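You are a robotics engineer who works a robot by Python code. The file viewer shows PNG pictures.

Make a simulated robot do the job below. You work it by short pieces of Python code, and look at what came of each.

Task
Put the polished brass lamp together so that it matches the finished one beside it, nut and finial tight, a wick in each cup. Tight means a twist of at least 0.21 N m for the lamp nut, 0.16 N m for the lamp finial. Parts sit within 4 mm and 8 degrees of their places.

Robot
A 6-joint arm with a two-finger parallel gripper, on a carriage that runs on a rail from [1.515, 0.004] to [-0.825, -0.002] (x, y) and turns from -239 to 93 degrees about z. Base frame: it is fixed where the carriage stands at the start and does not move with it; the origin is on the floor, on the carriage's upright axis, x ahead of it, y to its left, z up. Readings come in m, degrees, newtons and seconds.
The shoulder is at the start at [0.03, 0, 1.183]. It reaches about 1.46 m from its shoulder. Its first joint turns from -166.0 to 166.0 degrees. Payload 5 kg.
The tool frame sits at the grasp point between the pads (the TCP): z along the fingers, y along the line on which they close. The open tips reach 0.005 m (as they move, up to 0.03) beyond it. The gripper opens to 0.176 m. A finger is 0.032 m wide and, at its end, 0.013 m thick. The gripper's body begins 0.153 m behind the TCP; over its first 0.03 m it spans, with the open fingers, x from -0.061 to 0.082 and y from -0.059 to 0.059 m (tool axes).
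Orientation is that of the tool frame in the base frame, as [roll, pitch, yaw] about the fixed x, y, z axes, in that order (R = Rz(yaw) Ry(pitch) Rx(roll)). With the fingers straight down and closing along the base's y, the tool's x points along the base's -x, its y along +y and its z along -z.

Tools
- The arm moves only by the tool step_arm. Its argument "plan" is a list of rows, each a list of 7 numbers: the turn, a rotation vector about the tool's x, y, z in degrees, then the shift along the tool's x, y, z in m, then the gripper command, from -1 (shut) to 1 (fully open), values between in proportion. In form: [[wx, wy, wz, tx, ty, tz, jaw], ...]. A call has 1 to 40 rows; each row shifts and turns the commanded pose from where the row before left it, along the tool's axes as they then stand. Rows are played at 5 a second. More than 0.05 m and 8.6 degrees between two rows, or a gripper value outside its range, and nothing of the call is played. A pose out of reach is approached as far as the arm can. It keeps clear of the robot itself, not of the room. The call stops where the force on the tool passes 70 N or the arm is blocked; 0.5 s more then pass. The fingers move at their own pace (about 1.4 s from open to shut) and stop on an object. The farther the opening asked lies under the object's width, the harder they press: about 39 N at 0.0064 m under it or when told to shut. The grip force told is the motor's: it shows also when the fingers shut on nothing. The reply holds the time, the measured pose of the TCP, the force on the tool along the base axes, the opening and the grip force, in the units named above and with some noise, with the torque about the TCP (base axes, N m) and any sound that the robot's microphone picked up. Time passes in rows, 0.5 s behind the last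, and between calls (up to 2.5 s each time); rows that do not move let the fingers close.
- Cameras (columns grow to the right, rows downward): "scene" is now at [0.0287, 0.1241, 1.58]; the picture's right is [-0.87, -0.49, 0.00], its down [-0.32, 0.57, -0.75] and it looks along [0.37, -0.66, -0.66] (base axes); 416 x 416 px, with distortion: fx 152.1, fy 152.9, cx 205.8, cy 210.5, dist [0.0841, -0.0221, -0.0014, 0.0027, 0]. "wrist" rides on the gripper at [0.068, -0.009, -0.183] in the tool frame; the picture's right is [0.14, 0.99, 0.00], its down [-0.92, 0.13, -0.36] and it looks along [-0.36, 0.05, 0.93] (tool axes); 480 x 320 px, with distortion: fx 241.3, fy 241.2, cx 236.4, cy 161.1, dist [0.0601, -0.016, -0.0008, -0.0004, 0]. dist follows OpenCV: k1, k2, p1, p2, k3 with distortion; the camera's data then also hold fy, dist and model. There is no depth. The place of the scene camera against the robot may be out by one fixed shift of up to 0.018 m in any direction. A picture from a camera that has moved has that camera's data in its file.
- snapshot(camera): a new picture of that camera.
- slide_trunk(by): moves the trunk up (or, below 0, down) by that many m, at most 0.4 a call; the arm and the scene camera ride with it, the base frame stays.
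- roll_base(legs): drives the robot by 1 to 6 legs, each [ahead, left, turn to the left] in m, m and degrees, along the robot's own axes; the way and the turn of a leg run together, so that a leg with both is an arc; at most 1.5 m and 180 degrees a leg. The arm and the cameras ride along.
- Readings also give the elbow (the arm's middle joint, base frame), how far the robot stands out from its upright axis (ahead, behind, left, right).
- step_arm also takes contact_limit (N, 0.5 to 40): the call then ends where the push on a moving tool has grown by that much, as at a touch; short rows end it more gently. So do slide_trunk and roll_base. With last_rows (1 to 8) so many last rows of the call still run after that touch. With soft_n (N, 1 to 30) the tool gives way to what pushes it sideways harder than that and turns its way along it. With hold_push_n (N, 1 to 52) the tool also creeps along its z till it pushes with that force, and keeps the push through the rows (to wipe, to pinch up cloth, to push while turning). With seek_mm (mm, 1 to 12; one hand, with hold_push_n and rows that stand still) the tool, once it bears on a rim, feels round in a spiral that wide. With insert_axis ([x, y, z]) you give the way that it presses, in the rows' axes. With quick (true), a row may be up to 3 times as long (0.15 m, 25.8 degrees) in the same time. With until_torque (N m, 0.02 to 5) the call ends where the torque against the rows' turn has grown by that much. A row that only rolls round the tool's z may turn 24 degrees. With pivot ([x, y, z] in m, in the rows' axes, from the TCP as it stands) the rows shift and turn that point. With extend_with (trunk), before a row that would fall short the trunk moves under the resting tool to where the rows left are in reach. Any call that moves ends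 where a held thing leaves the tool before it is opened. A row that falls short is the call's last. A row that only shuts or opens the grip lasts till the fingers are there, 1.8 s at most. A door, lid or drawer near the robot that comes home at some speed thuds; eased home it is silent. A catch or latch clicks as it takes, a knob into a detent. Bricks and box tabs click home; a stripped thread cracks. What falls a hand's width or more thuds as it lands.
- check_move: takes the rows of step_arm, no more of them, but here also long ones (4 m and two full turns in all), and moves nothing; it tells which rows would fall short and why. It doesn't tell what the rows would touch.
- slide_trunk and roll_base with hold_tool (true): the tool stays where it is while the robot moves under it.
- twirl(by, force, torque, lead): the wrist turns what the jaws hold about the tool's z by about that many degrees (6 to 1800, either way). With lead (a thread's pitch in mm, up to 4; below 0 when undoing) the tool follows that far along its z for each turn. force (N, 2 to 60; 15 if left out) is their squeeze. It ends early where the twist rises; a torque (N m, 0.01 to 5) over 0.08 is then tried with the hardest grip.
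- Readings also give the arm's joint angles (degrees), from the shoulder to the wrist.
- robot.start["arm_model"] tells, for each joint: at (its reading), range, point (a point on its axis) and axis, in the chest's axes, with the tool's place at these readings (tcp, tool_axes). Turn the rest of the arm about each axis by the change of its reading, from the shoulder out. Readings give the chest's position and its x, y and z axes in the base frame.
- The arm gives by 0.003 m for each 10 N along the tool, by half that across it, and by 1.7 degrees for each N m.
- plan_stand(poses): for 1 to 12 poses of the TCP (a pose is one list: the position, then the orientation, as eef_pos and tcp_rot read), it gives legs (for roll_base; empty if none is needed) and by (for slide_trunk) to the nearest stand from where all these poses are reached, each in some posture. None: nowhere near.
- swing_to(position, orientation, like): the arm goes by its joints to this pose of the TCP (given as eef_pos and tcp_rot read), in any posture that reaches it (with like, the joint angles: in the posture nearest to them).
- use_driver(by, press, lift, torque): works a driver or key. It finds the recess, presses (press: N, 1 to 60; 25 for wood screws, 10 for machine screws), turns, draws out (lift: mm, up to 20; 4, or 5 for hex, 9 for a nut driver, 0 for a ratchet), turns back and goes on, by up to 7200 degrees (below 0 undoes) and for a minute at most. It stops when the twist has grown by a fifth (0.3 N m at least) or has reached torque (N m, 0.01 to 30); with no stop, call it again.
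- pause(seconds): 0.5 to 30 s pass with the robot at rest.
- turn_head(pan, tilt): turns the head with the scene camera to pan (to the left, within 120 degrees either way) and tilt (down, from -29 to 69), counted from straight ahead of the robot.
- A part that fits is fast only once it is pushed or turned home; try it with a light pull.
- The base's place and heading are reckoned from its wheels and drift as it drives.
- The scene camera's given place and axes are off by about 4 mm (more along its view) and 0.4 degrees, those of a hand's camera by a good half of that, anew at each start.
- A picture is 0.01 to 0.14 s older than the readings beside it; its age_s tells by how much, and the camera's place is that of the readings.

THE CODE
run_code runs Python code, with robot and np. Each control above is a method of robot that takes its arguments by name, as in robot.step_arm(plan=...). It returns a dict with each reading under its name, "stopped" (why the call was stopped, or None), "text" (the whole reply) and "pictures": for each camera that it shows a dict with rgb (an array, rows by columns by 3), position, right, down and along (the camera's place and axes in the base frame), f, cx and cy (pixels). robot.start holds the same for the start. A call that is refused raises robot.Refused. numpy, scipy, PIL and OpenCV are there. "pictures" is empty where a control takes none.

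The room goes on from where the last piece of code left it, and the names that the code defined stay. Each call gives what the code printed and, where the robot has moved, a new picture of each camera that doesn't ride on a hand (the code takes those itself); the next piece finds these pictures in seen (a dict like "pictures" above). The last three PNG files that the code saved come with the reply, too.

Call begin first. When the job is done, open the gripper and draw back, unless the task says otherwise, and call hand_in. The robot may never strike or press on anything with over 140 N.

Request:
begin()

```text
The code runs in /workdir/runs/start0.
time_s: 0.0
eef_pos: [0.0934, -0.7157, 1.0434]
tcp_rot: [180.0, 0.0, 180.0]
contact_force: [0.4, 0.1, 0.1]
wrist_torque: [0.01, -0.01, 0.02]
opening: 0.1761
grip_force: 0.2
joint angles: [84.9, 32.1, 0.0, 108.2, 0.0, 39.7, -84.9]
elbow: [0.062, -0.3819, 1.7067]
trunk travel left (down, up): [-0.15, 0.2]
robot x, y, heading: [0.0005, 0.0019, -0.0]
stands out: [1.745, 1.056, 0.333, 0.836]
chest position: [-0.0008, -0.0006, 1.1826]
chest axes: [[1.0, 0.0, 0.0], [0.0, 1.0, 0.0], [0.0, 0.0, 1.0]]
head pan, tilt: [-60.5, 41.1]
at 0 s; pictures: scene
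```

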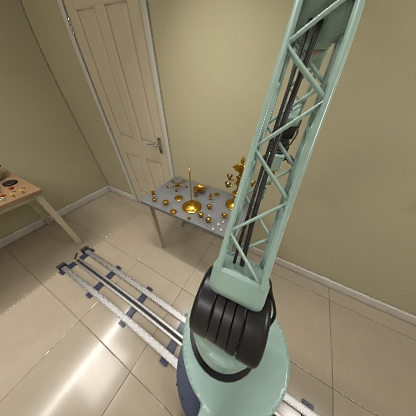

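```python
from PIL import Image
import cv2, json
print({k:v for k,v in robot.start.items() if k not in('pictures',)})
r=robot.snapshot(camera='wrist')
print(r.keys())
for k,p in r['pictures'].items():
    print(k,{a:b for a,b in p.items() if a!='rgb'})
    Image.fromarray(p['rgb']).resize((960,640),Image.LANCZOS).save('w.png')
p=robot.start['pictures']['scene']
print({a:b for a,b in p.items() if a!='rgb'})
Image.fromarray(p['rgb'][140:260,130:290]).resize((1280,960),Image.BICUBIC).save('s.png')
```

```text
{'stopped': None, 'text': 'time_s: 0.0\neef_pos: [0.0934, -0.7157, 1.0434]\ntcp_rot: [180.0, 0.0, 180.0]\ncontact_force: [0.4, 0.1, 0.1]\nwrist_torque: [0.01, -0.01, 0.02]\nopening: 0.1761\ngrip_force: 0.2\njoint angles: [84.9, 32.1, 0.0, 108.2, 0.0, 39.7, -84.9]\nelbow: [0.062, -0.3819, 1.7067]\ntrunk travel left (down, up): [-0.15, 0.2]\nrobot x, y, heading: [0.0005, 0.0019, -0.0]\nstands out: [1.745, 1.056, 0.333, 0.836]\nchest position: [-0.0008, -0.0006, 1.1826]\nchest axes: [[1.0, 0.0, 0.0], [0.0, 1.0, 0.0], [0.0, 0.0, 1.0]]\nhead pan, tilt: [-60.5, 41.1]', 'time_s': 0.0, 'eef_pos': [0.0934, -0.7157, 1.0434], 'tcp_rot': [180.0, 0.0, 180.0], 'contact_force': [0.4, 0.1, 0.1], 'wrist_torque': [0.01, -0.01, 0.02], 'opening': 0.1761, 'grip_force': 0.2, 'joint angles': [84.9, 32.1, 0.0, 108.2, 0.0, 39.7, -84.9], 'elbow': [0.062, -0.3819, 1.7067], 'trunk travel left (down, up)': [-0.15, 0.2], 'robot x, y, heading': [0.0005, 0.0019, -0.0], 'stands out': [1.745, 1.056, 0.333, 0.836], 'chest position': [-0.0008, -0.0006, 1.1826], 'chest axes': [[1.0, 0.0, 0.0], [0.0, 1.0, 0.0], [0.0, 0.0, 1.0]], 'head pan, tilt': [-60.5, 41.1], 'arm_model': {'at': [84.89, 32.11, 0.0, 108.16, -0.01, 39.73, -84.89], 'range': [[-164.0, 164.0], [-84.0, 118.0], [0.0, 0.0], [2.0, 147.0], [-164.0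, 164.0], [-115.0, 115.0], [-172.0, 172.0]], 'point': [[0.03, 0.0, -0.178], [0.03, 0.0, 0.0], [0.0392, -0.1032, 0.1651], [0.0641, -0.3819, 0.5263], [0.0758, -0.5122, 0.4393], [0.094, -0.7158, 0.1933], [0.094, -0.7158, 0.1233]], 'axis': [[0.0, 0.0, -1.0], [0.996, 0.089, 0.0], [0.0, 0.0, 0.0], [0.996, 0.089, 0.0], [0.0569, -0.6366, -0.7691], [0.996, 0.0891, -0.0001], [-0.0001, 0.0, -1.0]], 'slides': [False, False, False, False, False, False, False], 'tcp': [0.094, -0.7158, -0.1397], 'tool_axes': [[-1.0, 0.0, 0.0001], [0.0, 1.0, 0.0], [-0.0001, 0.0, -1.0]]}}
dict_keys(['stopped', 'text', 'taken', 'pictures'])
wrist {'position': array([ 0.0267, -0.7249,  1.2265]), 'right': array([-0.1383,  0.9904, -0.0014]), 'down': array([0.9229, 0.1294, 0.3626]), 'along': array([ 0.3594,  0.0489, -0.9319]), 'f': 241.3, 'cx': 236.4, 'cy': 161.1, 'fy': 241.2, 'dist': array([ 0.0601, -0.016 , -0.0008, -0.0004,  0.    ]), 'model': 'radial', 'age_s': 0.028}
{'position': array([0.0287, 0.1241, 1.58  ]), 'right': array([-0.8703, -0.4926,  0.    ]), 'down': array([-0.3239,  0.5722, -0.7534]), 'along': array([ 0.3711, -0.6557, -0.6575]), 'f': 152.1, 'cx': 205.8, 'cy': 210.5, 'fy': 152.9, 'dist': array([ 0.0841, -0.0221, -0.0014,  0.0027,  0.    ]), 'model': 'radial', 'age_s': 0.046}
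at 0 s; pictures: w.png, s.png
```

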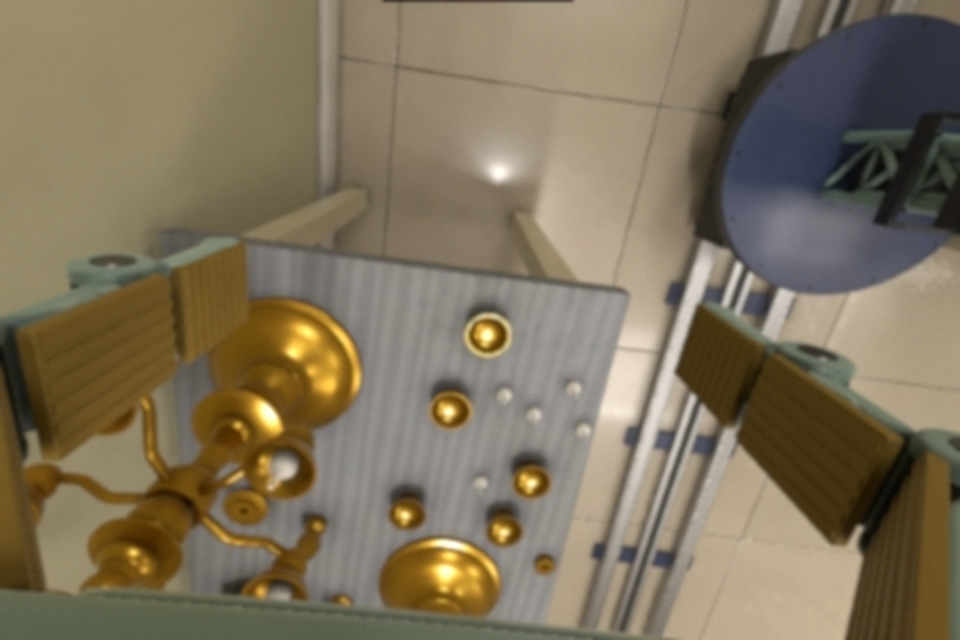

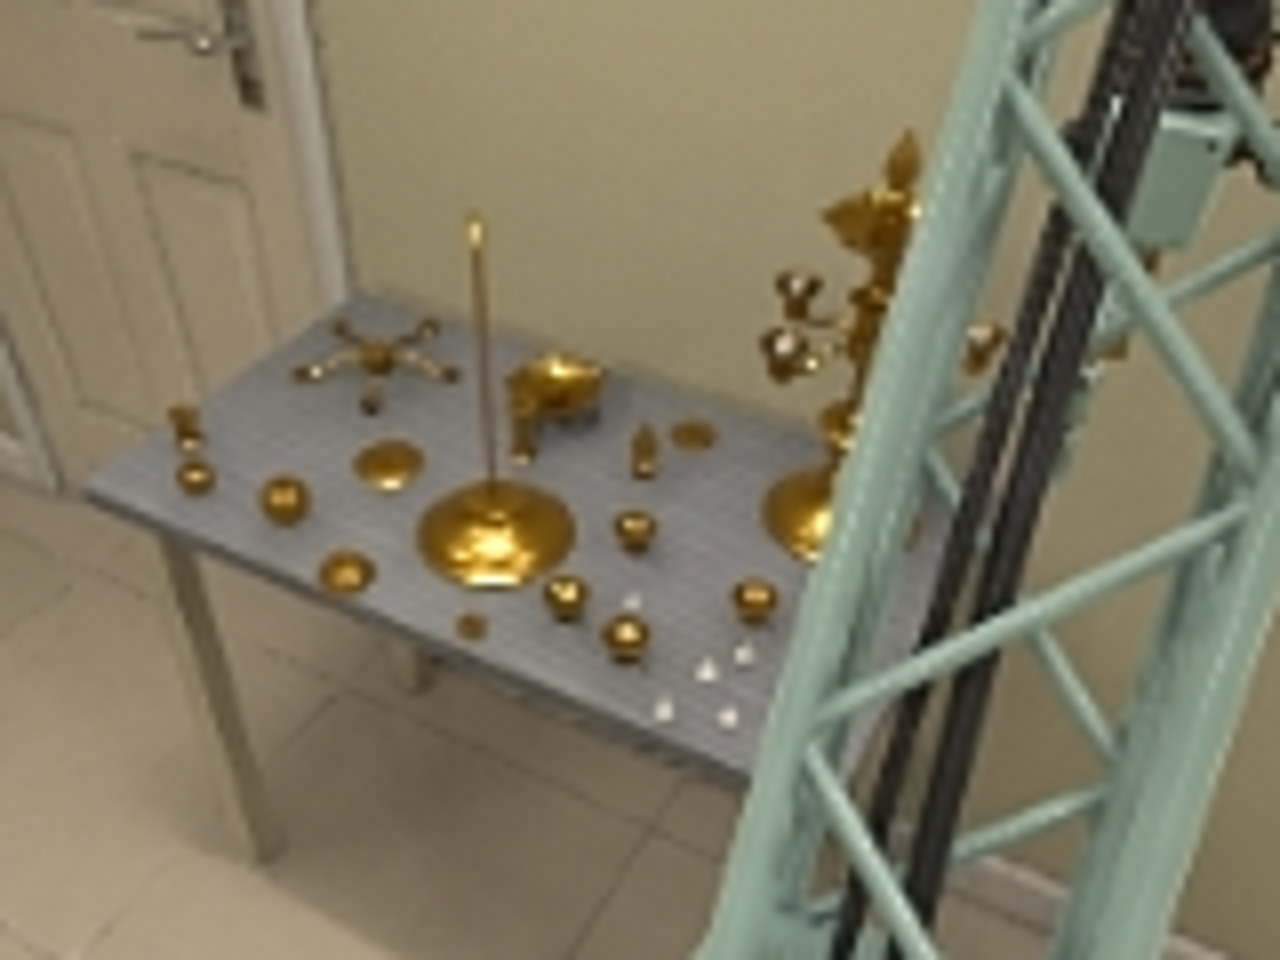

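```python
import time, pickle
from scipy.spatial.transform import Rotation as Rot
np.set_printoptions(precision=4,suppress=True,linewidth=160)
S={'r':robot.start}
PICS={}
def Kof(p): return np.array([[p['f'],0,p['cx']],[0,p.get('fy',p['f']),p['cy']],[0,0,1.]])
def Rof(p): return np.array([p['right'],p['down'],p['along']]).T
def ray(p,uv):
    n=cv2.undistortPointsIter(np.array([[uv]],float),Kof(p),np.array(p['dist'],float),None,None,(3,50,1e-9))[0,0]
    d=Rof(p)@np.array([n[0],n[1],1.]); return np.array(p['position']),d/np.linalg.norm(d)
def proj(p,X):
    X=np.atleast_2d(np.array(X,float))
    Xc=(X-np.array(p['position']))@Rof(p)
    uv,_=cv2.projectPoints(Xc,np.zeros(3),np.zeros(3),Kof(p),np.array(p['dist'],float))
    return uv[:,0,:]
def onz(p,uv,z):
    o,d=ray(p,uv); return o+d*(z-o[2])/d[2]
def tri(obs):
    A=np.zeros((3,3));b=np.zeros(3)
    for p,uv in obs:
        o,d=ray(p,uv);M=np.eye(3)-np.outer(d,d);A+=M;b+=M@o
    X=np.linalg.solve(A,b)
    return X,[np.round(proj(p,X)[0]-np.array(uv),1) for p,uv in obs]
PICS['s0']=robot.start['pictures']['scene']; PICS['w0']=r['pictures']['wrist']
def sc(u,v): return (130+(u+.5)/8-.5,140+(v+.5)/8-.5)
def w2(u,v): return ((u+.5)/2-.5,(v+.5)/2-.5)
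for a,b in [((471,626),(544,564)),((665,711),(584,431)),((728,716),(574,388)),((634,600),(481,483))]:
    print(tri([(PICS['s0'],sc(*a)),(PICS['w0'],w2(*b))]))
```

```text
(array([ 0.5641, -0.559 ,  0.7375]), [array([1. , 1.7]), array([-1.6,  6. ])])
(array([ 0.3442, -0.5529,  0.7446]), [array([1.2, 1.3]), array([-1.4,  5.5])])
(array([ 0.2906, -0.5765,  0.7445]), [array([1.4, 1.4]), array([-1.5,  6. ])])
(array([ 0.4369, -0.6635,  0.7468]), [array([1.1, 1.6]), array([-1.9,  6.2])])
at 0 s; pictures: none, as the robot has not moved
```

```python
def upd(r):
    S['r']=r; return r
def pose():
    r=S['r']; return np.array(r['eef_pos']),Rot.from_euler('xyz',r['tcp_rot'],degrees=True).as_matrix()
def brief(r):
    print('t',r.get('time_s'),'pos',r.get('eef_pos'),'rot',r.get('tcp_rot'),'F',r.get('contact_force'),'T',r.get('wrist_torque'),'open',r.get('opening'),'gf',r.get('grip_force'),'stop',r.get('stopped'))
def jaw_of(w): return float(np.clip(w/0.176*2-1,-1,1))
S['jaw']=1.0
def Rdown(yaw=0,tilt=0):
    # yaw about the base z from the start orientation; tilt about tool y
    return Rot.from_euler('z',yaw,degrees=True).as_matrix()@np.diag([-1.,1,-1])@Rot.from_euler('y',tilt,degrees=True).as_matrix()
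def rows_to(p0,R0,p1,R1,step=0.04,astep=7.5,jaw=None):
    if jaw is None: jaw=S['jaw']
    rv=Rot.from_matrix(R0.T@R1).as_rotvec(degrees=True)
    n=int(max(1,np.ceil(np.linalg.norm(p1-p0)/step-1e-6),np.ceil(np.linalg.norm(rv)/astep-1e-6)))
    rows=[];R=R0.copy();d=(p1-p0)/n;dR=Rot.from_rotvec(rv/n,degrees=True).as_matrix()
    for i in range(n):
        rows.append(list(map(float,rv/n))+list(map(float,R.T@d))+[float(jaw)]);R=R@dR
    return rows
print(robot.check_move(plan=[[0,0,0,0,0,-0.25,1]])['text'])
b=onz(PICS['s0'],sc(840,520),0.735);print(b)
o,d=ray(PICS['s0'],sc(905,135));print(o+d*(b[1]-o[1])/d[1])
b=onz(PICS['s0'],sc(497,535),0.735);print(b)
o,d=ray(PICS['s0'],sc(474,212));print(o+d*(b[1]-o[1])/d[1])
p,R=pose()
r=upd(robot.step_arm(plan=rows_to(p,R,p+[0,0,0.25],R)));print(r['text'])
```

```text
every row is in reach
[ 0.3243 -0.912   0.735 ]
[ 0.3234 -0.912   1.1583]
[ 0.639  -0.7046  0.735 ]
[ 0.6358 -0.7046  1.1035]
time_s: 1.9
eef_pos: [0.093, -0.716, 1.2934]
tcp_rot: [-179.9, 0.0, 180.0]
contact_force: [-0.3, 0.1, -0.7]
wrist_torque: [0.05, 0.02, 0.0]
opening: 0.1761
grip_force: 0.1
joint angles: [85.0, 20.5, 0.0, 93.4, 0.0, 65.9, -85.0]
elbow: [0.0529, -0.2688, 1.7784]
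joints allow a turn about the tool's z of: [250.0, -80.0]
trunk travel left (down, up): [-0.15, 0.2]
robot x, y, heading: [0.0005, 0.0019, -0.0]
stands out: [1.745, 1.056, 0.333, 0.836]
chest position: [-0.0007, -0.0008, 1.1826]
chest axes: [[1.0, 0.0, -0.0001], [0.0, 1.0, 0.0002], [0.0001, -0.0002, 1.0]]
head pan, tilt: [-60.5, 41.1]
at 2 s; pictures: scene
```

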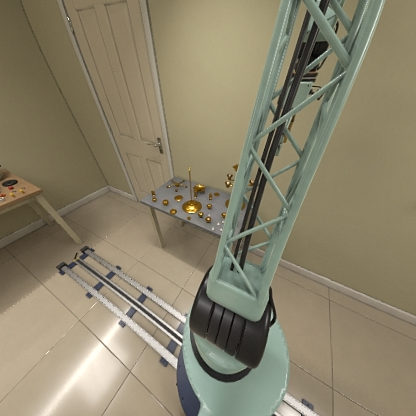

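```python
def go(p1,R1=None,step=0.04,astep=7.5,jaw=None,verbose=True,**kw):
    p0,R0=pose()
    if R1 is None: R1=R0
    if jaw is not None: S['jaw']=jaw
    rows=rows_to(p0,R0,np.array(p1,float),R1,step,astep)
    while rows:
        r=upd(robot.step_arm(plan=rows[:40],**kw)); rows=rows[40:]
        if r['stopped']: break
    if verbose: brief(r)
    return r
def snap(name,cam='wrist',scale=2,save=True):
    r=robot.snapshot(camera=cam); p=r['pictures'][cam]; PICS[name]=p
    p['tcp']=pose()
    if save:
        im=Image.fromarray(p['rgb']); im.resize((im.width*scale,im.height*scale),Image.BICUBIC).save(name+'.png')
    return p
r=upd(robot.roll_base(legs=[[0.5,0,0]]));print(r['text'])
snap('o1')
r=upd(robot.turn_head(pan=-85,tilt=41))
```

```text
time_s: 5.1
eef_pos: [0.5919, -0.7135, 1.2926]
tcp_rot: [180.0, 0.0, -179.7]
contact_force: [0.5, 0.3, -0.3]
wrist_torque: [0.0, 0.04, -0.01]
opening: 0.1761
grip_force: 0.0
joint angles: [85.0, 20.6, 0.0, 93.3, 0.0, 66.2, -85.0]
elbow: [0.5502, -0.2662, 1.7724]
trunk travel left (down, up): [-0.15, 0.2]
robot x, y, heading: [0.494, 0.0031, 0.5]
stands out: [1.25, 1.55, 0.333, 0.836]
chest position: [0.4956, 0.0029, 1.1825]
chest axes: [[1.0, 0.0056, -0.0001], [-0.0056, 1.0, 0.0001], [0.0001, -0.0001, 1.0]]
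head pan, tilt: [-60.5, 41.1]
at 6 s; pictures: scene, o1.png
```

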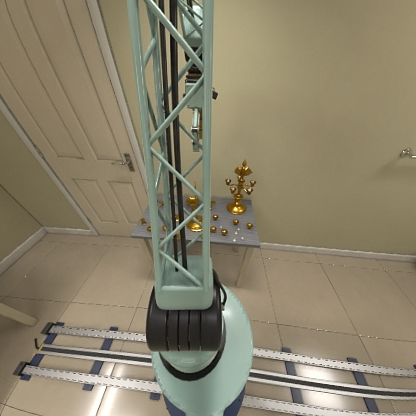

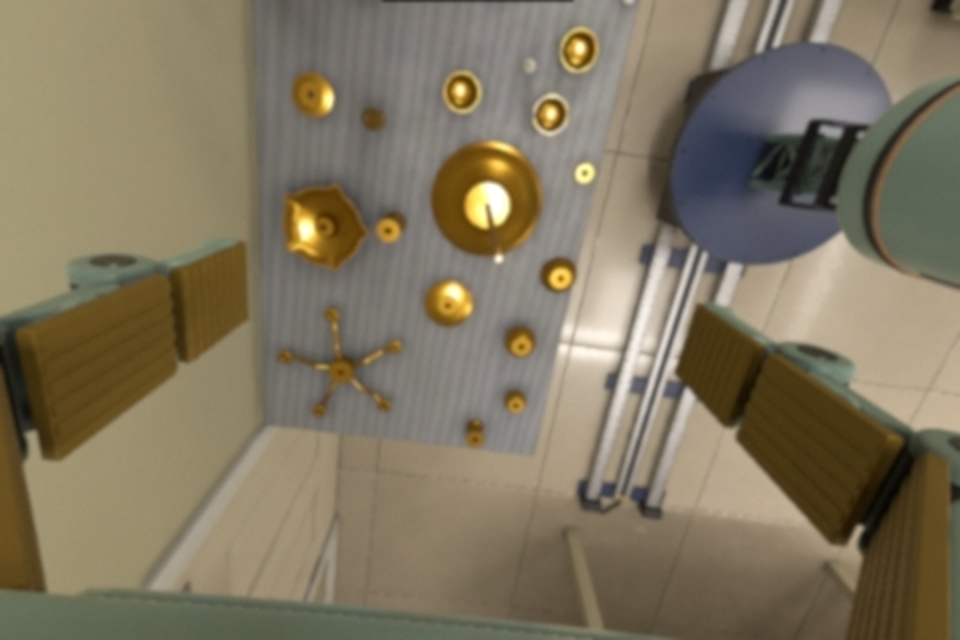

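```python
p=PICS['o1'];pt,Rt=p['tcp']
CT=Rt.T@(p['position']-pt); RC=Rt.T@Rof(p); print(CT,RC)
def lookpose(C,T,flip=False):
    C=np.array(C,float);a=np.array(T,float)-C;a/=np.linalg.norm(a)
    az=np.degrees(np.arctan2(a[1],a[0])); el=np.degrees(np.arcsin(-a[2]))
    # tool y horizontal, camera on the low side
    R=Rdown(az-2.9/max(np.cos(np.radians(el)),0.4),-(90-el-21.1))
    return C-R@CT,R
def eul(R): return Rot.from_matrix(R).as_euler('xyz',degrees=True)
P,R=lookpose([0.36,-0.47,1.02],[0.33,-0.9,0.95]);print(P,eul(R),R@RC[:,2],R)
p0,R0=pose()
P1=np.array([P[0]+0.03,P[1],1.29])
rows=rows_to(p0,R0,P1,R,step=0.1,astep=20)+rows_to(P1,R,P,R,step=0.1)
print(robot.check_move(plan=rows)['text'])
```

```text
[ 0.069  -0.0098 -0.1846] [[ 0.139  -0.9228 -0.3593]
 [ 0.9903  0.1298  0.0496]
 [ 0.0009 -0.3627  0.932 ]]
[ 0.3463 -0.6639  0.9863] [180.      59.6759  83.0711] [-0.0697 -0.9847 -0.1604] [[ 0.0609  0.9927 -0.1041]
 [ 0.5012 -0.1206 -0.8569]
 [-0.8632  0.     -0.5049]]
would fall short: row 8, 9, 10 (row 8: joint 3, 4, 6 at its end (1 is at the shoulder); short by 0.05 m and 2.0 degrees; the last pose is in reach with the trunk moved by 0.15 m; with extend_with the robot looks for a place from which the rows are in reach)
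at 6 s; pictures: scene
```

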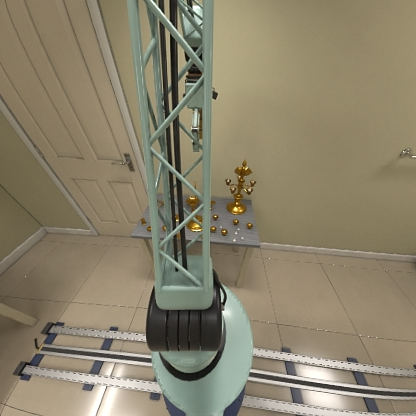

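```python
r=upd(robot.slide_trunk(by=0.16));brief(r)
p0,R0=pose()
P1=np.array([P[0]+0.03,P[1],1.33])
rows=rows_to(p0,R0,P1,R,step=0.1,astep=20)+rows_to(P1,R,P,R,step=0.1)
t=robot.check_move(plan=rows)['text'];print(t)
if 'every row' in t:
    go(P1,R); snap('a0'); go(P,R); snap('a1'); print(S['r']['text'])
    Image.fromarray(PICS['a1']['rgb'][::-1,::-1]).resize((1440,960),Image.BICUBIC).save('a1.png')
```

```text
t 8.9 pos [0.5912, -0.7139, 1.4532] rot [180.0, 0.0, -179.7] F [-0.2, 0.0, 1.3] T [-0.05, 0.03, -0.03] open 0.1761 gf 0.0 stop None
would fall short: row 6, 7, 8, 9, 10 (row 6: joint 6 at its end (1 is at the shoulder); short by 0.029 m and 13.0 degrees; another posture of the arm reaches the last pose; with extend_with the robot looks for a place from which the rows are in reach)
at 9 s; pictures: scene
```

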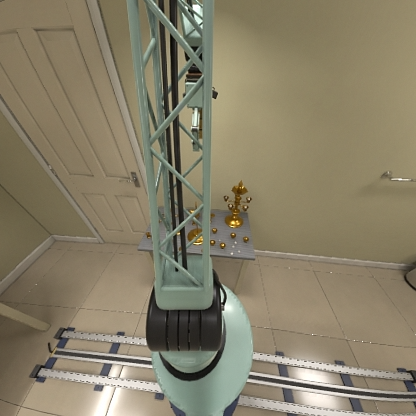

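```python
from scipy.optimize import least_squares
AM=robot.start['arm_model']
def fk(q,r=None,full=False):
    r=r or S['r']
    R=np.eye(3);t=np.zeros(3);pts=[]
    for i in range(7):
        ax=np.array(AM['axis'][i],float);pt=np.array(AM['point'][i])
        pts.append(R@pt+t)
        if np.linalg.norm(ax)<.5: continue
        Ri=Rot.from_rotvec(ax/np.linalg.norm(ax)*(q[i]-AM['at'][i]),degrees=True).as_matrix()
        t=t+R@(pt-Ri@pt);R=R@Ri
    P=R@np.array(AM['tcp'])+t;Rt=R@np.array(AM['tool_axes']).T
    C=np.array(r['chest axes']).T;c=np.array(r['chest position'])
    if full: return c+C@P,C@Rt,[c+C@x for x in pts]
    return c+C@P,C@Rt
def ik(P,R,q0=None):
    q0=np.array(S['r']['joint angles'] if q0 is None else q0,float);idx=[0,1,3,4,5,6]
    def f(x):
        q=q0.copy();q[idx]=x;p,Rr=fk(q)
        return np.r_[(p-P)*10,Rot.from_matrix(Rr@R.T).as_rotvec()]
    s=least_squares(f,q0[idx]);q=q0.copy();q[idx]=s.x
    return np.round(q,1),round(s.cost,6)
print(fk(S['r']['joint angles'])[0],pose()[0])
print(ik(P,R,[110,30,0,140,0,-50,0]),ik(P1,R,[110,0,0,140,0,-20,0]))
print(ik(P1,Rdown(-97)),ik(np.array([0.36,-0.55,1.2]),Rdown(-97)))
```

```text
[ 0.5924 -0.7133  1.4529] [ 0.5912 -0.7139  1.4532]
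(array([111.1,  64. ,   0. , 146. , -11.9, -89. ,  -6.9]), np.float64(0.0)) (array([107.1,  17.9,   0. , 148.4, -11.8, -46.2,   3.2]), np.float64(0.0))
(array([103. ,  22.4,   0. , 106.6,  -0. ,  51. ,  -5.6]), np.float64(0.0)) (array([107. ,  23.6,   0. , 126.3,  -0. ,  30.1,  -9.7]), np.float64(0.0))
at 9 s; pictures: none, as the robot has not moved
```

```python
def jrows(qs,jaw=None,step=0.04,astep=7.0):
    if jaw is None: jaw=S['jaw']
    rows=[];q0=np.array(S['r']['joint angles'],float)
    pa,Ra=pose()
    for q1 in qs:
        q1=np.array(q1,float)
        for n in range(1,200):
            Ps=[fk(q0+(q1-q0)*k/n) for k in range(n+1)]
            if all(np.linalg.norm(Ps[k+1][0]-Ps[k][0])<step and Rot.from_matrix(Ps[k][1].T@Ps[k+1][1]).magnitude()<np.radians(astep) for k in range(n)): break
        for pb,Rb in Ps[1:]:
            rows.append(list(map(float,Rot.from_matrix(Ra.T@Rb).as_rotvec(degrees=True)))+list(map(float,Ra.T@(pb-pa)))+[float(jaw)]);pa,Ra=pb,Rb
        q0=q1
    return rows
def play(rows,verbose=True,**kw):
    while rows:
        r=upd(robot.step_arm(plan=rows[:40],**kw)); rows=rows[40:]
        if r['stopped']: break
    if verbose: brief(r)
    return r
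def show(name,rot=0,scale=3,crop=None,out=None):
    a=PICS[name]['rgb']
    if crop: a=a[crop[1]:crop[3],crop[0]:crop[2]]
    a=np.rot90(a,rot)
    im=Image.fromarray(np.ascontiguousarray(a));im.resize((im.width*scale,im.height*scale),Image.BICUBIC).save((out or name)+'.png')
P,R=lookpose([0.33,-0.50,1.02],[0.33,-0.9,0.95])
qa=ik(np.array([0.34,-0.70,1.35]),R,[110,20,0,140,0,-40,0])[0];qb=ik(P,R,[110,60,0,140,0,-80,0])[0];print(qa,qb,P)
qm=(np.array(S['r']['joint angles'])+qa)/2;qm[4]=0;qm[5]=-15;print(fk(qm)[0])
rows=jrows([qm,qa]);print(len(rows),robot.check_move(plan=rows)['text'])
```

```text
[112.6  17.8   0.  141.3 -26.4 -39.7  10.7] [114.1  62.    0.  141.4 -18.  -81.1  -8.2] [ 0.3299 -0.694   0.9839]
[ 0.3934 -0.8852  1.4566]
20 every row is in reach
at 9 s; pictures: scene
```

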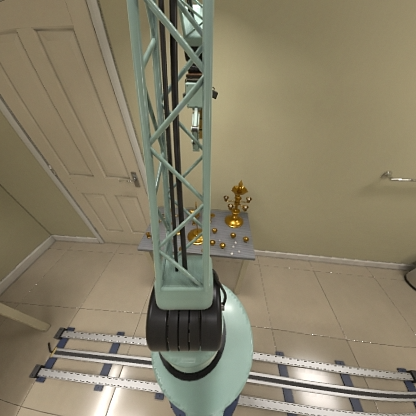

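```python
print(onz(PICS['w0'],w2(285,365),0.74),onz(PICS['o1'],w2(487,198),0.74))
play(rows);print(S['r']['joint angles'])
p,_=pose()
go([0.335,-0.67,1.2],R);snap('a0');show('a0',2)
```

```text
[ 0.2933 -0.8994  0.74  ] [ 0.6076 -0.6914  0.74  ]
t 14.1 pos [0.3392, -0.6996, 1.3508] rot [179.8, 59.0, 87.2] F [-0.8, -0.5, 0.9] T [-0.01, 0.0, 0.0] open 0.1761 gf 0.0 stop None
[112.9, 17.7, 0.0, 141.3, -27.4, -39.7, 11.2]
t 15.2 pos [0.3372, -0.6807, 1.2455] rot [179.9, 59.3, 86.8] F [0.2, 0.5, 0.0] T [-0.04, 0.03, 0.0] open 0.1761 gf 0.0 stop None
at 15 s; pictures: scene, a0.png
```

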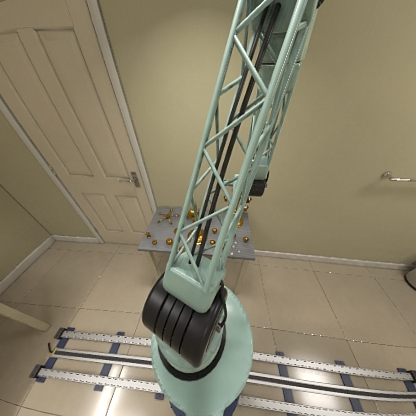

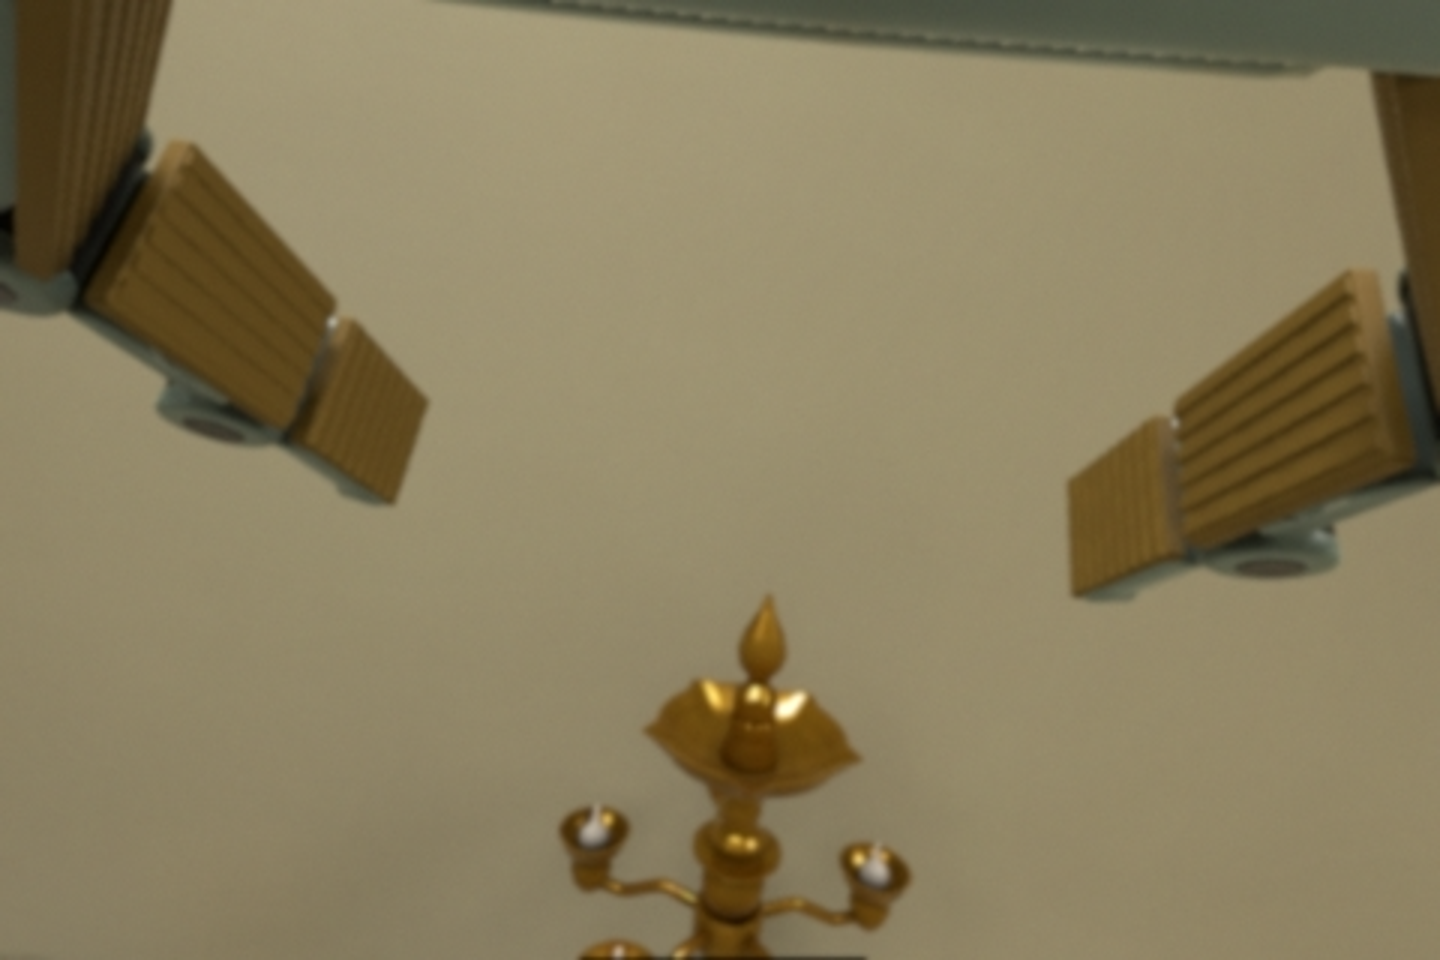

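```python
P,R=lookpose([0.295,-0.52,1.02],[0.295,-0.9,0.97]);print(P)
for nm,z in [('a1',1.08),('a2',0.96),('a3',0.86)]:
    tgt=np.array([0.295,-0.715,z]);p0,R0=pose()
    t=robot.check_move(plan=rows_to(p0,R0,tgt,R))['text'];print(t)
    if 'every' not in t: break
    go(tgt,R);snap(nm);show(nm,2);print(S['r']['joint angles'],PICS[nm]['position'])
```

```text
[ 0.2949 -0.7153  0.9922]
every row is in reach
t 17.2 pos [0.2921, -0.7168, 1.082] rot [-179.7, 60.9, 87.6] F [0.0, 0.0, -0.5] T [0.01, 0.0, -0.02] open 0.1761 gf 0.0 stop None
[117.3, 51.3, 0.0, 140.8, -22.1, -72.0, -5.4] [ 0.292  -0.5245  1.1112]
every row is in reach
t 18.6 pos [0.2988, -0.7127, 0.9577] rot [180.0, 61.5, 86.9] F [0.6, 0.0, -0.8] T [-0.03, 0.02, 0.0] open 0.1761 gf 0.0 stop None
[116.9, 65.6, 0.0, 136.9, -20.8, -82.3, -8.9] [ 0.2997 -0.5196  0.9866]
every row is in reach
t 19.8 pos [0.2953, -0.7167, 0.8594] rot [180.0, 61.6, 87.0] F [-0.3, -0.6, 0.2] T [-0.02, -0.04, 0.04] open 0.1761 gf 0.0 stop None
[117.1, 75.3, 0.0, 130.3, -20.9, -85.4, -10.1] [ 0.2962 -0.5227  0.8883]
at 20 s; pictures: scene, a1.png, a2.png, a3.png
```

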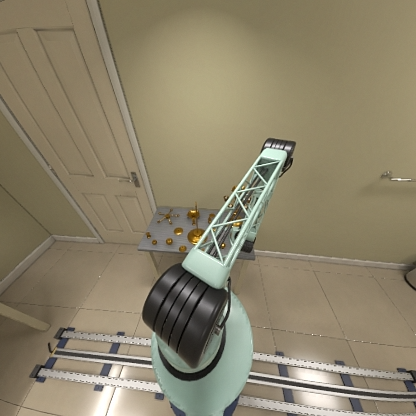

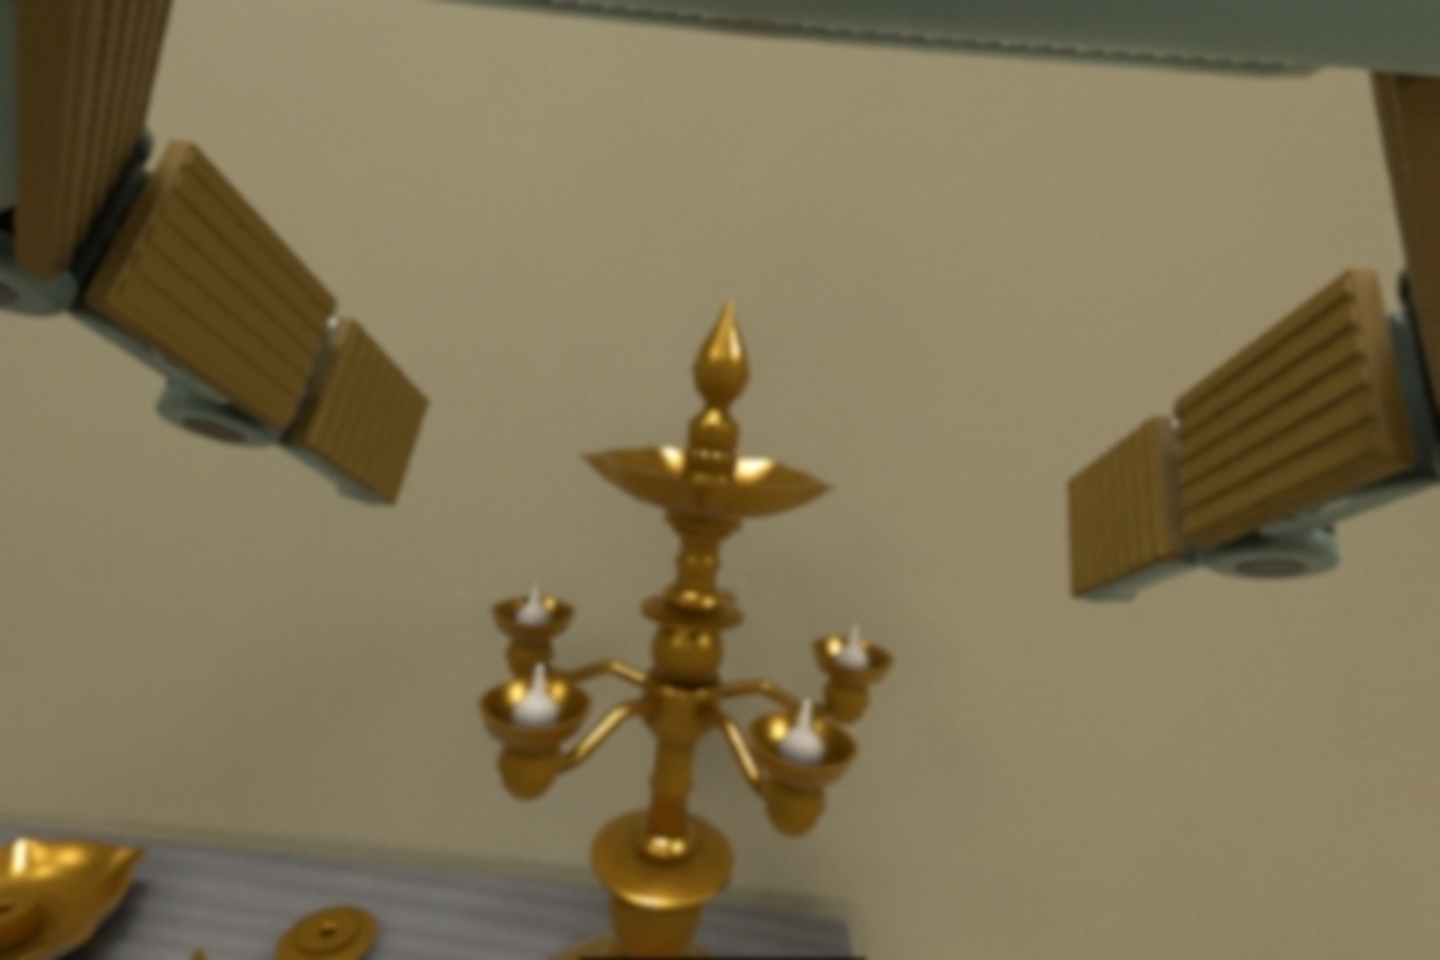

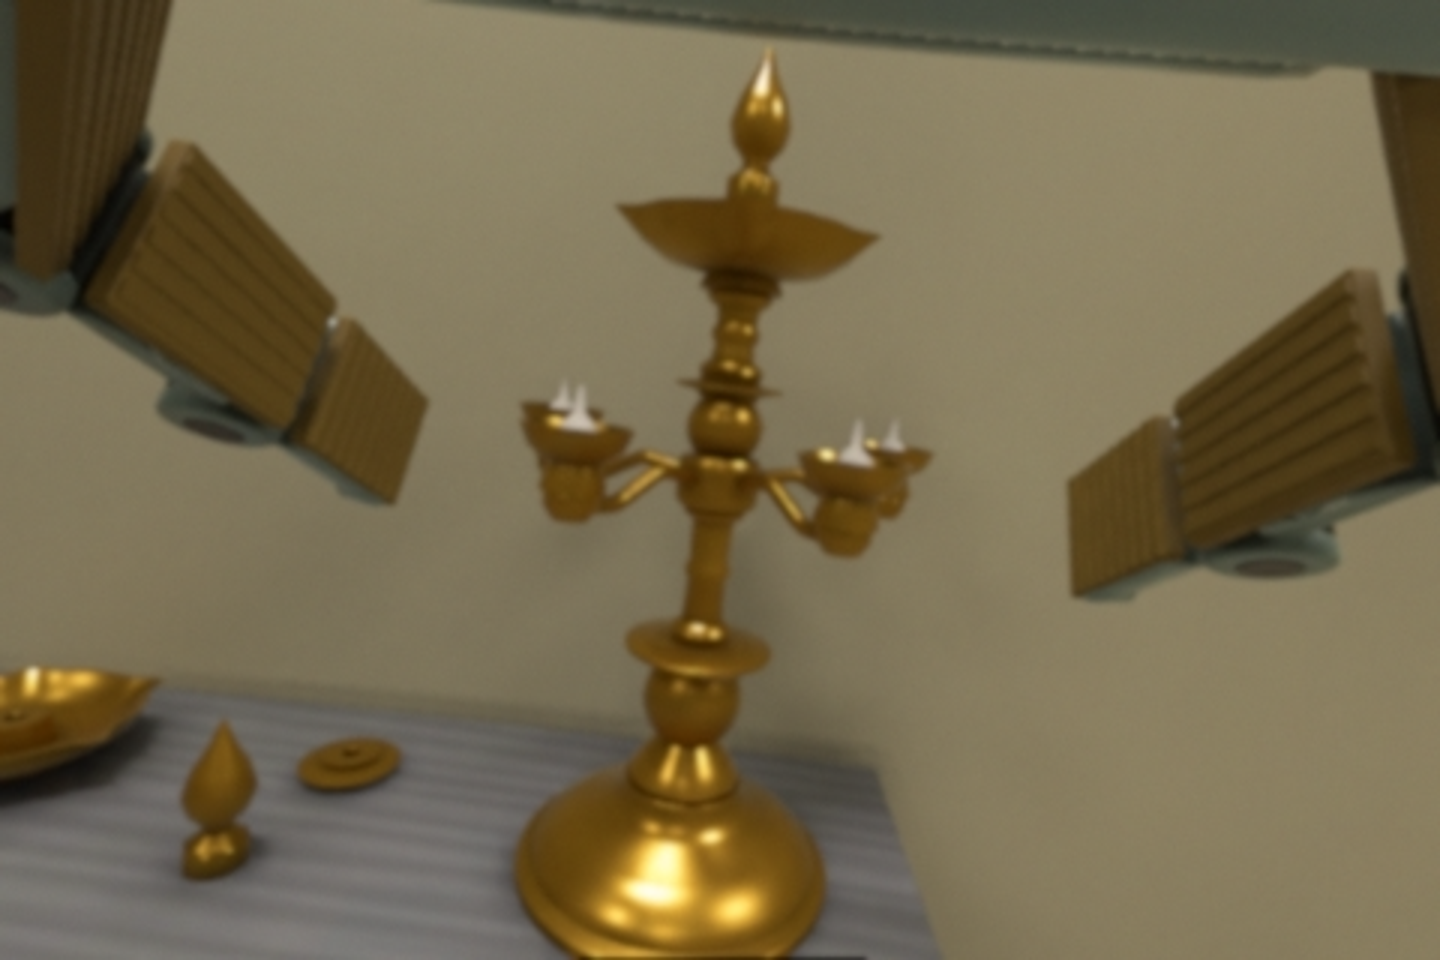

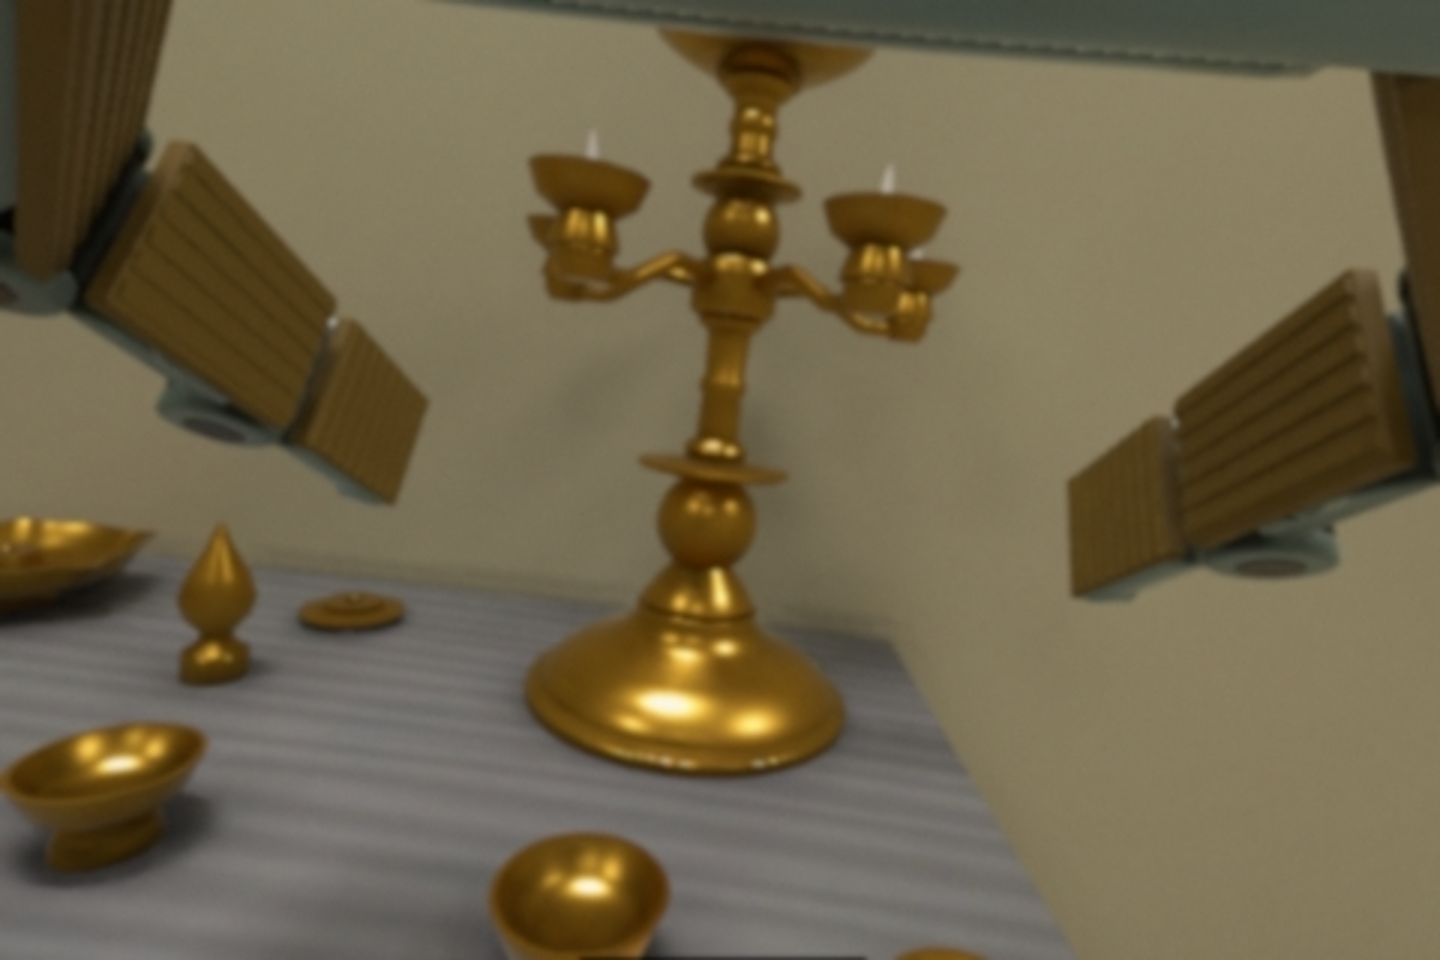

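```python
from PIL import ImageDraw
def fl(u,v,s=3): return (479-((u+.5)/s-.5),319-((v+.5)/s-.5))
print(tri([(PICS['a0'],fl(770,594)),(PICS['a1'],fl(730,301)),(PICS['a2'],fl(770,47))]))
def rect(name,O,U,V,ur,vr,res=0.0004,grid=0.01,lab=True):
    # plane O+u*U+v*V ; picture: u to the right, v up
    p=PICS[name] if isinstance(name,str) else name
    us=np.arange(ur[0],ur[1],res);vs=np.arange(vr[1],vr[0],-res)
    X=np.array(O)[None,None]+us[None,:,None]*np.array(U)[None,None]+vs[:,None,None]*np.array(V)[None,None]
    Xc=(X-p['position'])@Rof(p);x=Xc[...,0]/Xc[...,2];y=Xc[...,1]/Xc[...,2];k=p['dist'];r2=x*x+y*y
    f=1+k[0]*r2+k[1]*r2*r2
    xd=x*f+2*k[2]*x*y+k[3]*(r2+2*x*x);yd=y*f+k[2]*(r2+2*y*y)+2*k[3]*x*y
    a=cv2.remap(p['rgb'],(xd*p['f']+p['cx']).astype(np.float32),(yd*p['fy']+p['cy']).astype(np.float32),cv2.INTER_CUBIC)
    if not grid: return a
    im=Image.fromarray(a);d=ImageDraw.Draw(im,'RGBA')
    for u in np.arange(np.ceil(ur[0]/grid)*grid,ur[1],grid):
        x=(u-ur[0])/res;d.line([x,0,x,im.height],fill=(0,255,255,45))
        if lab: d.text((x+1,0),'%d'%round(u*1000),fill=(255,255,255,255))
    for v in np.arange(np.ceil(vr[0]/grid)*grid,vr[1],grid):
        y=(vr[1]-v)/res;d.line([0,y,im.width,y],fill=(0,255,255,45))
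        if lab: d.text((0,y-10),'%d'%round(v*1000),fill=(255,255,255,255))
    return np.array(im)
def side(name,xy,zr,w=0.08,**kw):
    p=PICS[name];d=np.array([xy[0],xy[1]])-p['position'][:2];d/=np.linalg.norm(d)
    return rect(name,[xy[0],xy[1],0],[d[1],-d[0],0],[0,0,1],(-w,w),zr,**kw)
def save(n,*ims,axis=1):
    if axis==1:
        h=max(i.shape[0] for i in ims);ims=[np.pad(i,((0,h-i.shape[0]),(0,4),(0,0))) for i in ims]
    else:
        h=max(i.shape[1] for i in ims);ims=[np.pad(i,((0,4),(0,h-i.shape[1]),(0,0))) for i in ims]
    Image.fromarray(np.concatenate(ims,axis)).save(n+'.png')
FL=tri([(PICS['a0'],fl(770,594)),(PICS['a1'],fl(730,301)),(PICS['a2'],fl(770,47))])[0][:2]
save('r1',*[side(n,FL,(0.72,1.17),0.07) for n in('a1','a2','a3')])
```

```text
(array([ 0.3036, -0.8976,  1.1454]), [array([0.9, 0.1]), array([ 0.4, -0.1]), array([-1.5,  0.1])])
at 20 s; pictures: r1.png
```

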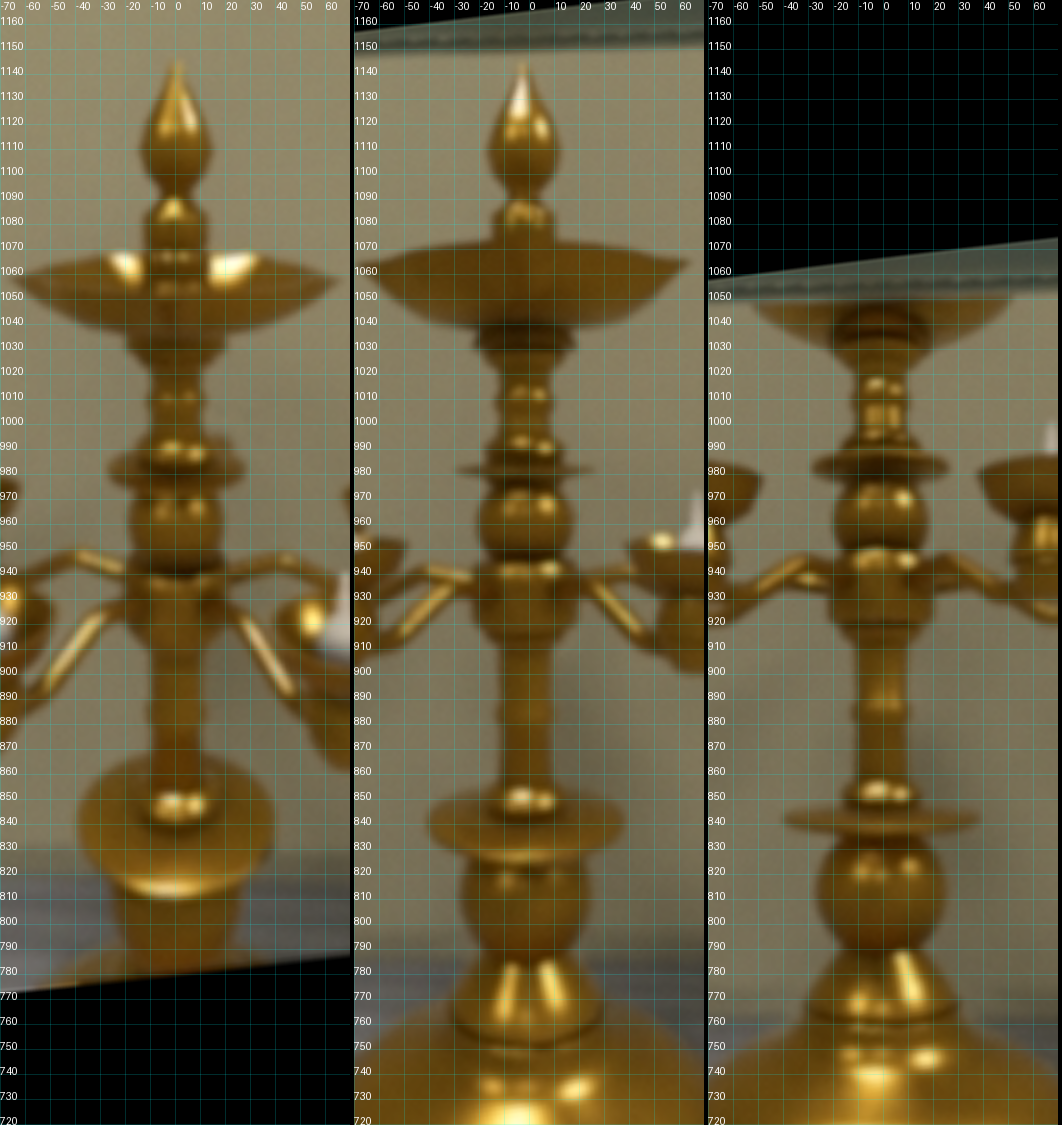

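```python
for i in range(4):
    r=upd(robot.pause(seconds=0.5));brief(r)
for i in range(3):
    r=upd(robot.step_arm(plan=[[0,0,0,0,0,0,1]]*2));brief(r)
p0,R0=pose()
r=upd(robot.step_arm(plan=rows_to(p0,R0,p0+[0,0,0.1],R0)));brief(r)
for i in range(3):
    r=upd(robot.pause(seconds=0.5));brief(r)
```

```text
t 20.3 pos [0.2954, -0.7168, 0.8597] rot [-180.0, 61.3, 87.1] F [0.1, -0.5, -0.3] T [0.01, -0.01, 0.01] open 0.1761 gf 0.2 stop None
t 20.8 pos [0.2955, -0.7168, 0.8597] rot [-180.0, 61.3, 87.1] F [-0.7, -0.2, 0.0] T [-0.01, 0.02, 0.01] open 0.1761 gf 0.0 stop None
t 21.3 pos [0.2954, -0.7168, 0.8597] rot [-180.0, 61.3, 87.1] F [0.4, 0.2, 0.3] T [0.0, -0.02, 0.03] open 0.1761 gf 0.1 stop None
t 21.9 pos [0.2955, -0.7168, 0.8596] rot [-180.0, 61.3, 87.1] F [0.8, 0.0, -0.4] T [0.02, -0.01, -0.01] open 0.1761 gf 0.0 stop None
t 22.3 pos [0.2954, -0.7168, 0.8596] rot [-180.0, 61.3, 87.1] F [-0.1, 0.4, -0.8] T [0.0, 0.01, -0.03] open 0.1761 gf 0.1 stop None
t 22.8 pos [0.2954, -0.7168, 0.8596] rot [-180.0, 61.3, 87.1] F [-0.2, -0.3, -0.6] T [0.02, 0.04, 0.01] open 0.1761 gf 0.1 stop None
t 23.3 pos [0.2955, -0.7168, 0.8596] rot [-180.0, 61.3, 87.1] F [0.1, -0.8, -0.4] T [-0.02, 0.0, -0.04] open 0.1761 gf 0.0 stop None
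t 24.4 pos [0.2952, -0.7139, 0.962] rot [-180.0, 61.1, 86.9] F [-0.1, -0.4, -0.5] T [0.05, 0.05, 0.01] open 0.1761 gf 0.1 stop None
t 24.9 pos [0.295, -0.7136, 0.962] rot [180.0, 61.3, 87.0] F [0.3, 0.8, -0.3] T [0.03, 0.02, 0.01] open 0.1761 gf 0.1 stop None
t 25.4 pos [0.295, -0.7136, 0.9619] rot [180.0, 61.3, 87.0] F [0.3, -0.3, 0.6] T [0.02, 0.03, 0.02] open 0.1761 gf 0.0 stop None
t 25.9 pos [0.295, -0.7137, 0.9619] rot [180.0, 61.3, 87.0] F [0.0, 1.1, -0.6] T [-0.04, 0.03, 0.0] open 0.1761 gf 0.1 stop None
at 26 s; pictures: scene
```

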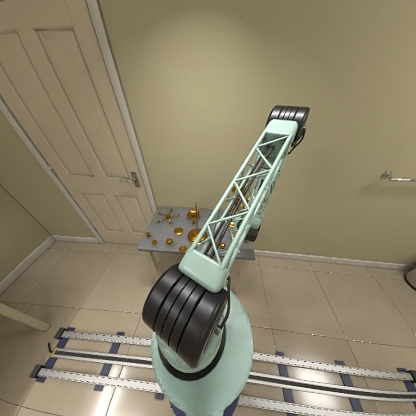

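```python
def snap(name,cam='wrist',n=3,wait=0.7):
    if wait: upd(robot.pause(seconds=wait))
    acc=[]
    for i in range(n):
        p=robot.snapshot(camera=cam)['pictures'][cam];acc.append(p['rgb'].astype(float))
    p['rgb']=np.clip(np.mean(acc,0)+.5,0,255).astype(np.uint8);p['tcp']=pose();p['q']=S['r']['joint angles'];PICS[name]=p
    return p
def cgo(tgt,R=None,**kw):
    p0,R0=pose();R=R0 if R is None else R
    t=robot.check_move(plan=rows_to(p0,R0,np.array(tgt,float),R,step=0.1,astep=20))['text']
    if 'every' not in t: raise Exception(t)
    return go(tgt,R,**kw)
cgo([0.303,-0.72,1.10],R)
cgo([0.303,-0.80,1.10],R);snap('a4');print(PICS['a4']['tcp'][1].T@(PICS['a4']['position']-pose()[0]))
cgo([0.303,-0.80,1.16],R);snap('a5')
cgo([0.303,-0.79,1.04],R);snap('a6')
show('a6',2);show('a5',2)
save('r1',*[side(n,FL,(0.90,1.16),0.045,res=0.00025) for n in('a5','a4','a6')])
```

```text
t 27.1 pos [0.3031, -0.7221, 1.0965] rot [-179.9, 61.1, 86.9] F [0.5, -1.2, 0.0] T [0.04, 0.02, 0.01] open 0.1756 gf 0.0 stop None
t 28.0 pos [0.3041, -0.7981, 1.1024] rot [179.9, 61.6, 87.4] F [-0.5, -0.6, 0.1] T [-0.01, -0.01, 0.05] open 0.1758 gf 0.0 stop None
[ 0.0677 -0.0099 -0.1845]
t 29.6 pos [0.299, -0.8002, 1.1601] rot [179.8, 61.5, 86.9] F [-0.7, -0.8, -0.4] T [0.06, -0.01, -0.04] open 0.1758 gf 0.0 stop None
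t 31.6 pos [0.301, -0.7892, 1.0397] rot [179.9, 61.6, 86.9] F [0.5, -1.2, -0.7] T [0.05, 0.0, 0.01] open 0.1758 gf 0.0 stop None
at 32 s; pictures: scene, a6.png, a5.png, r1.png
```

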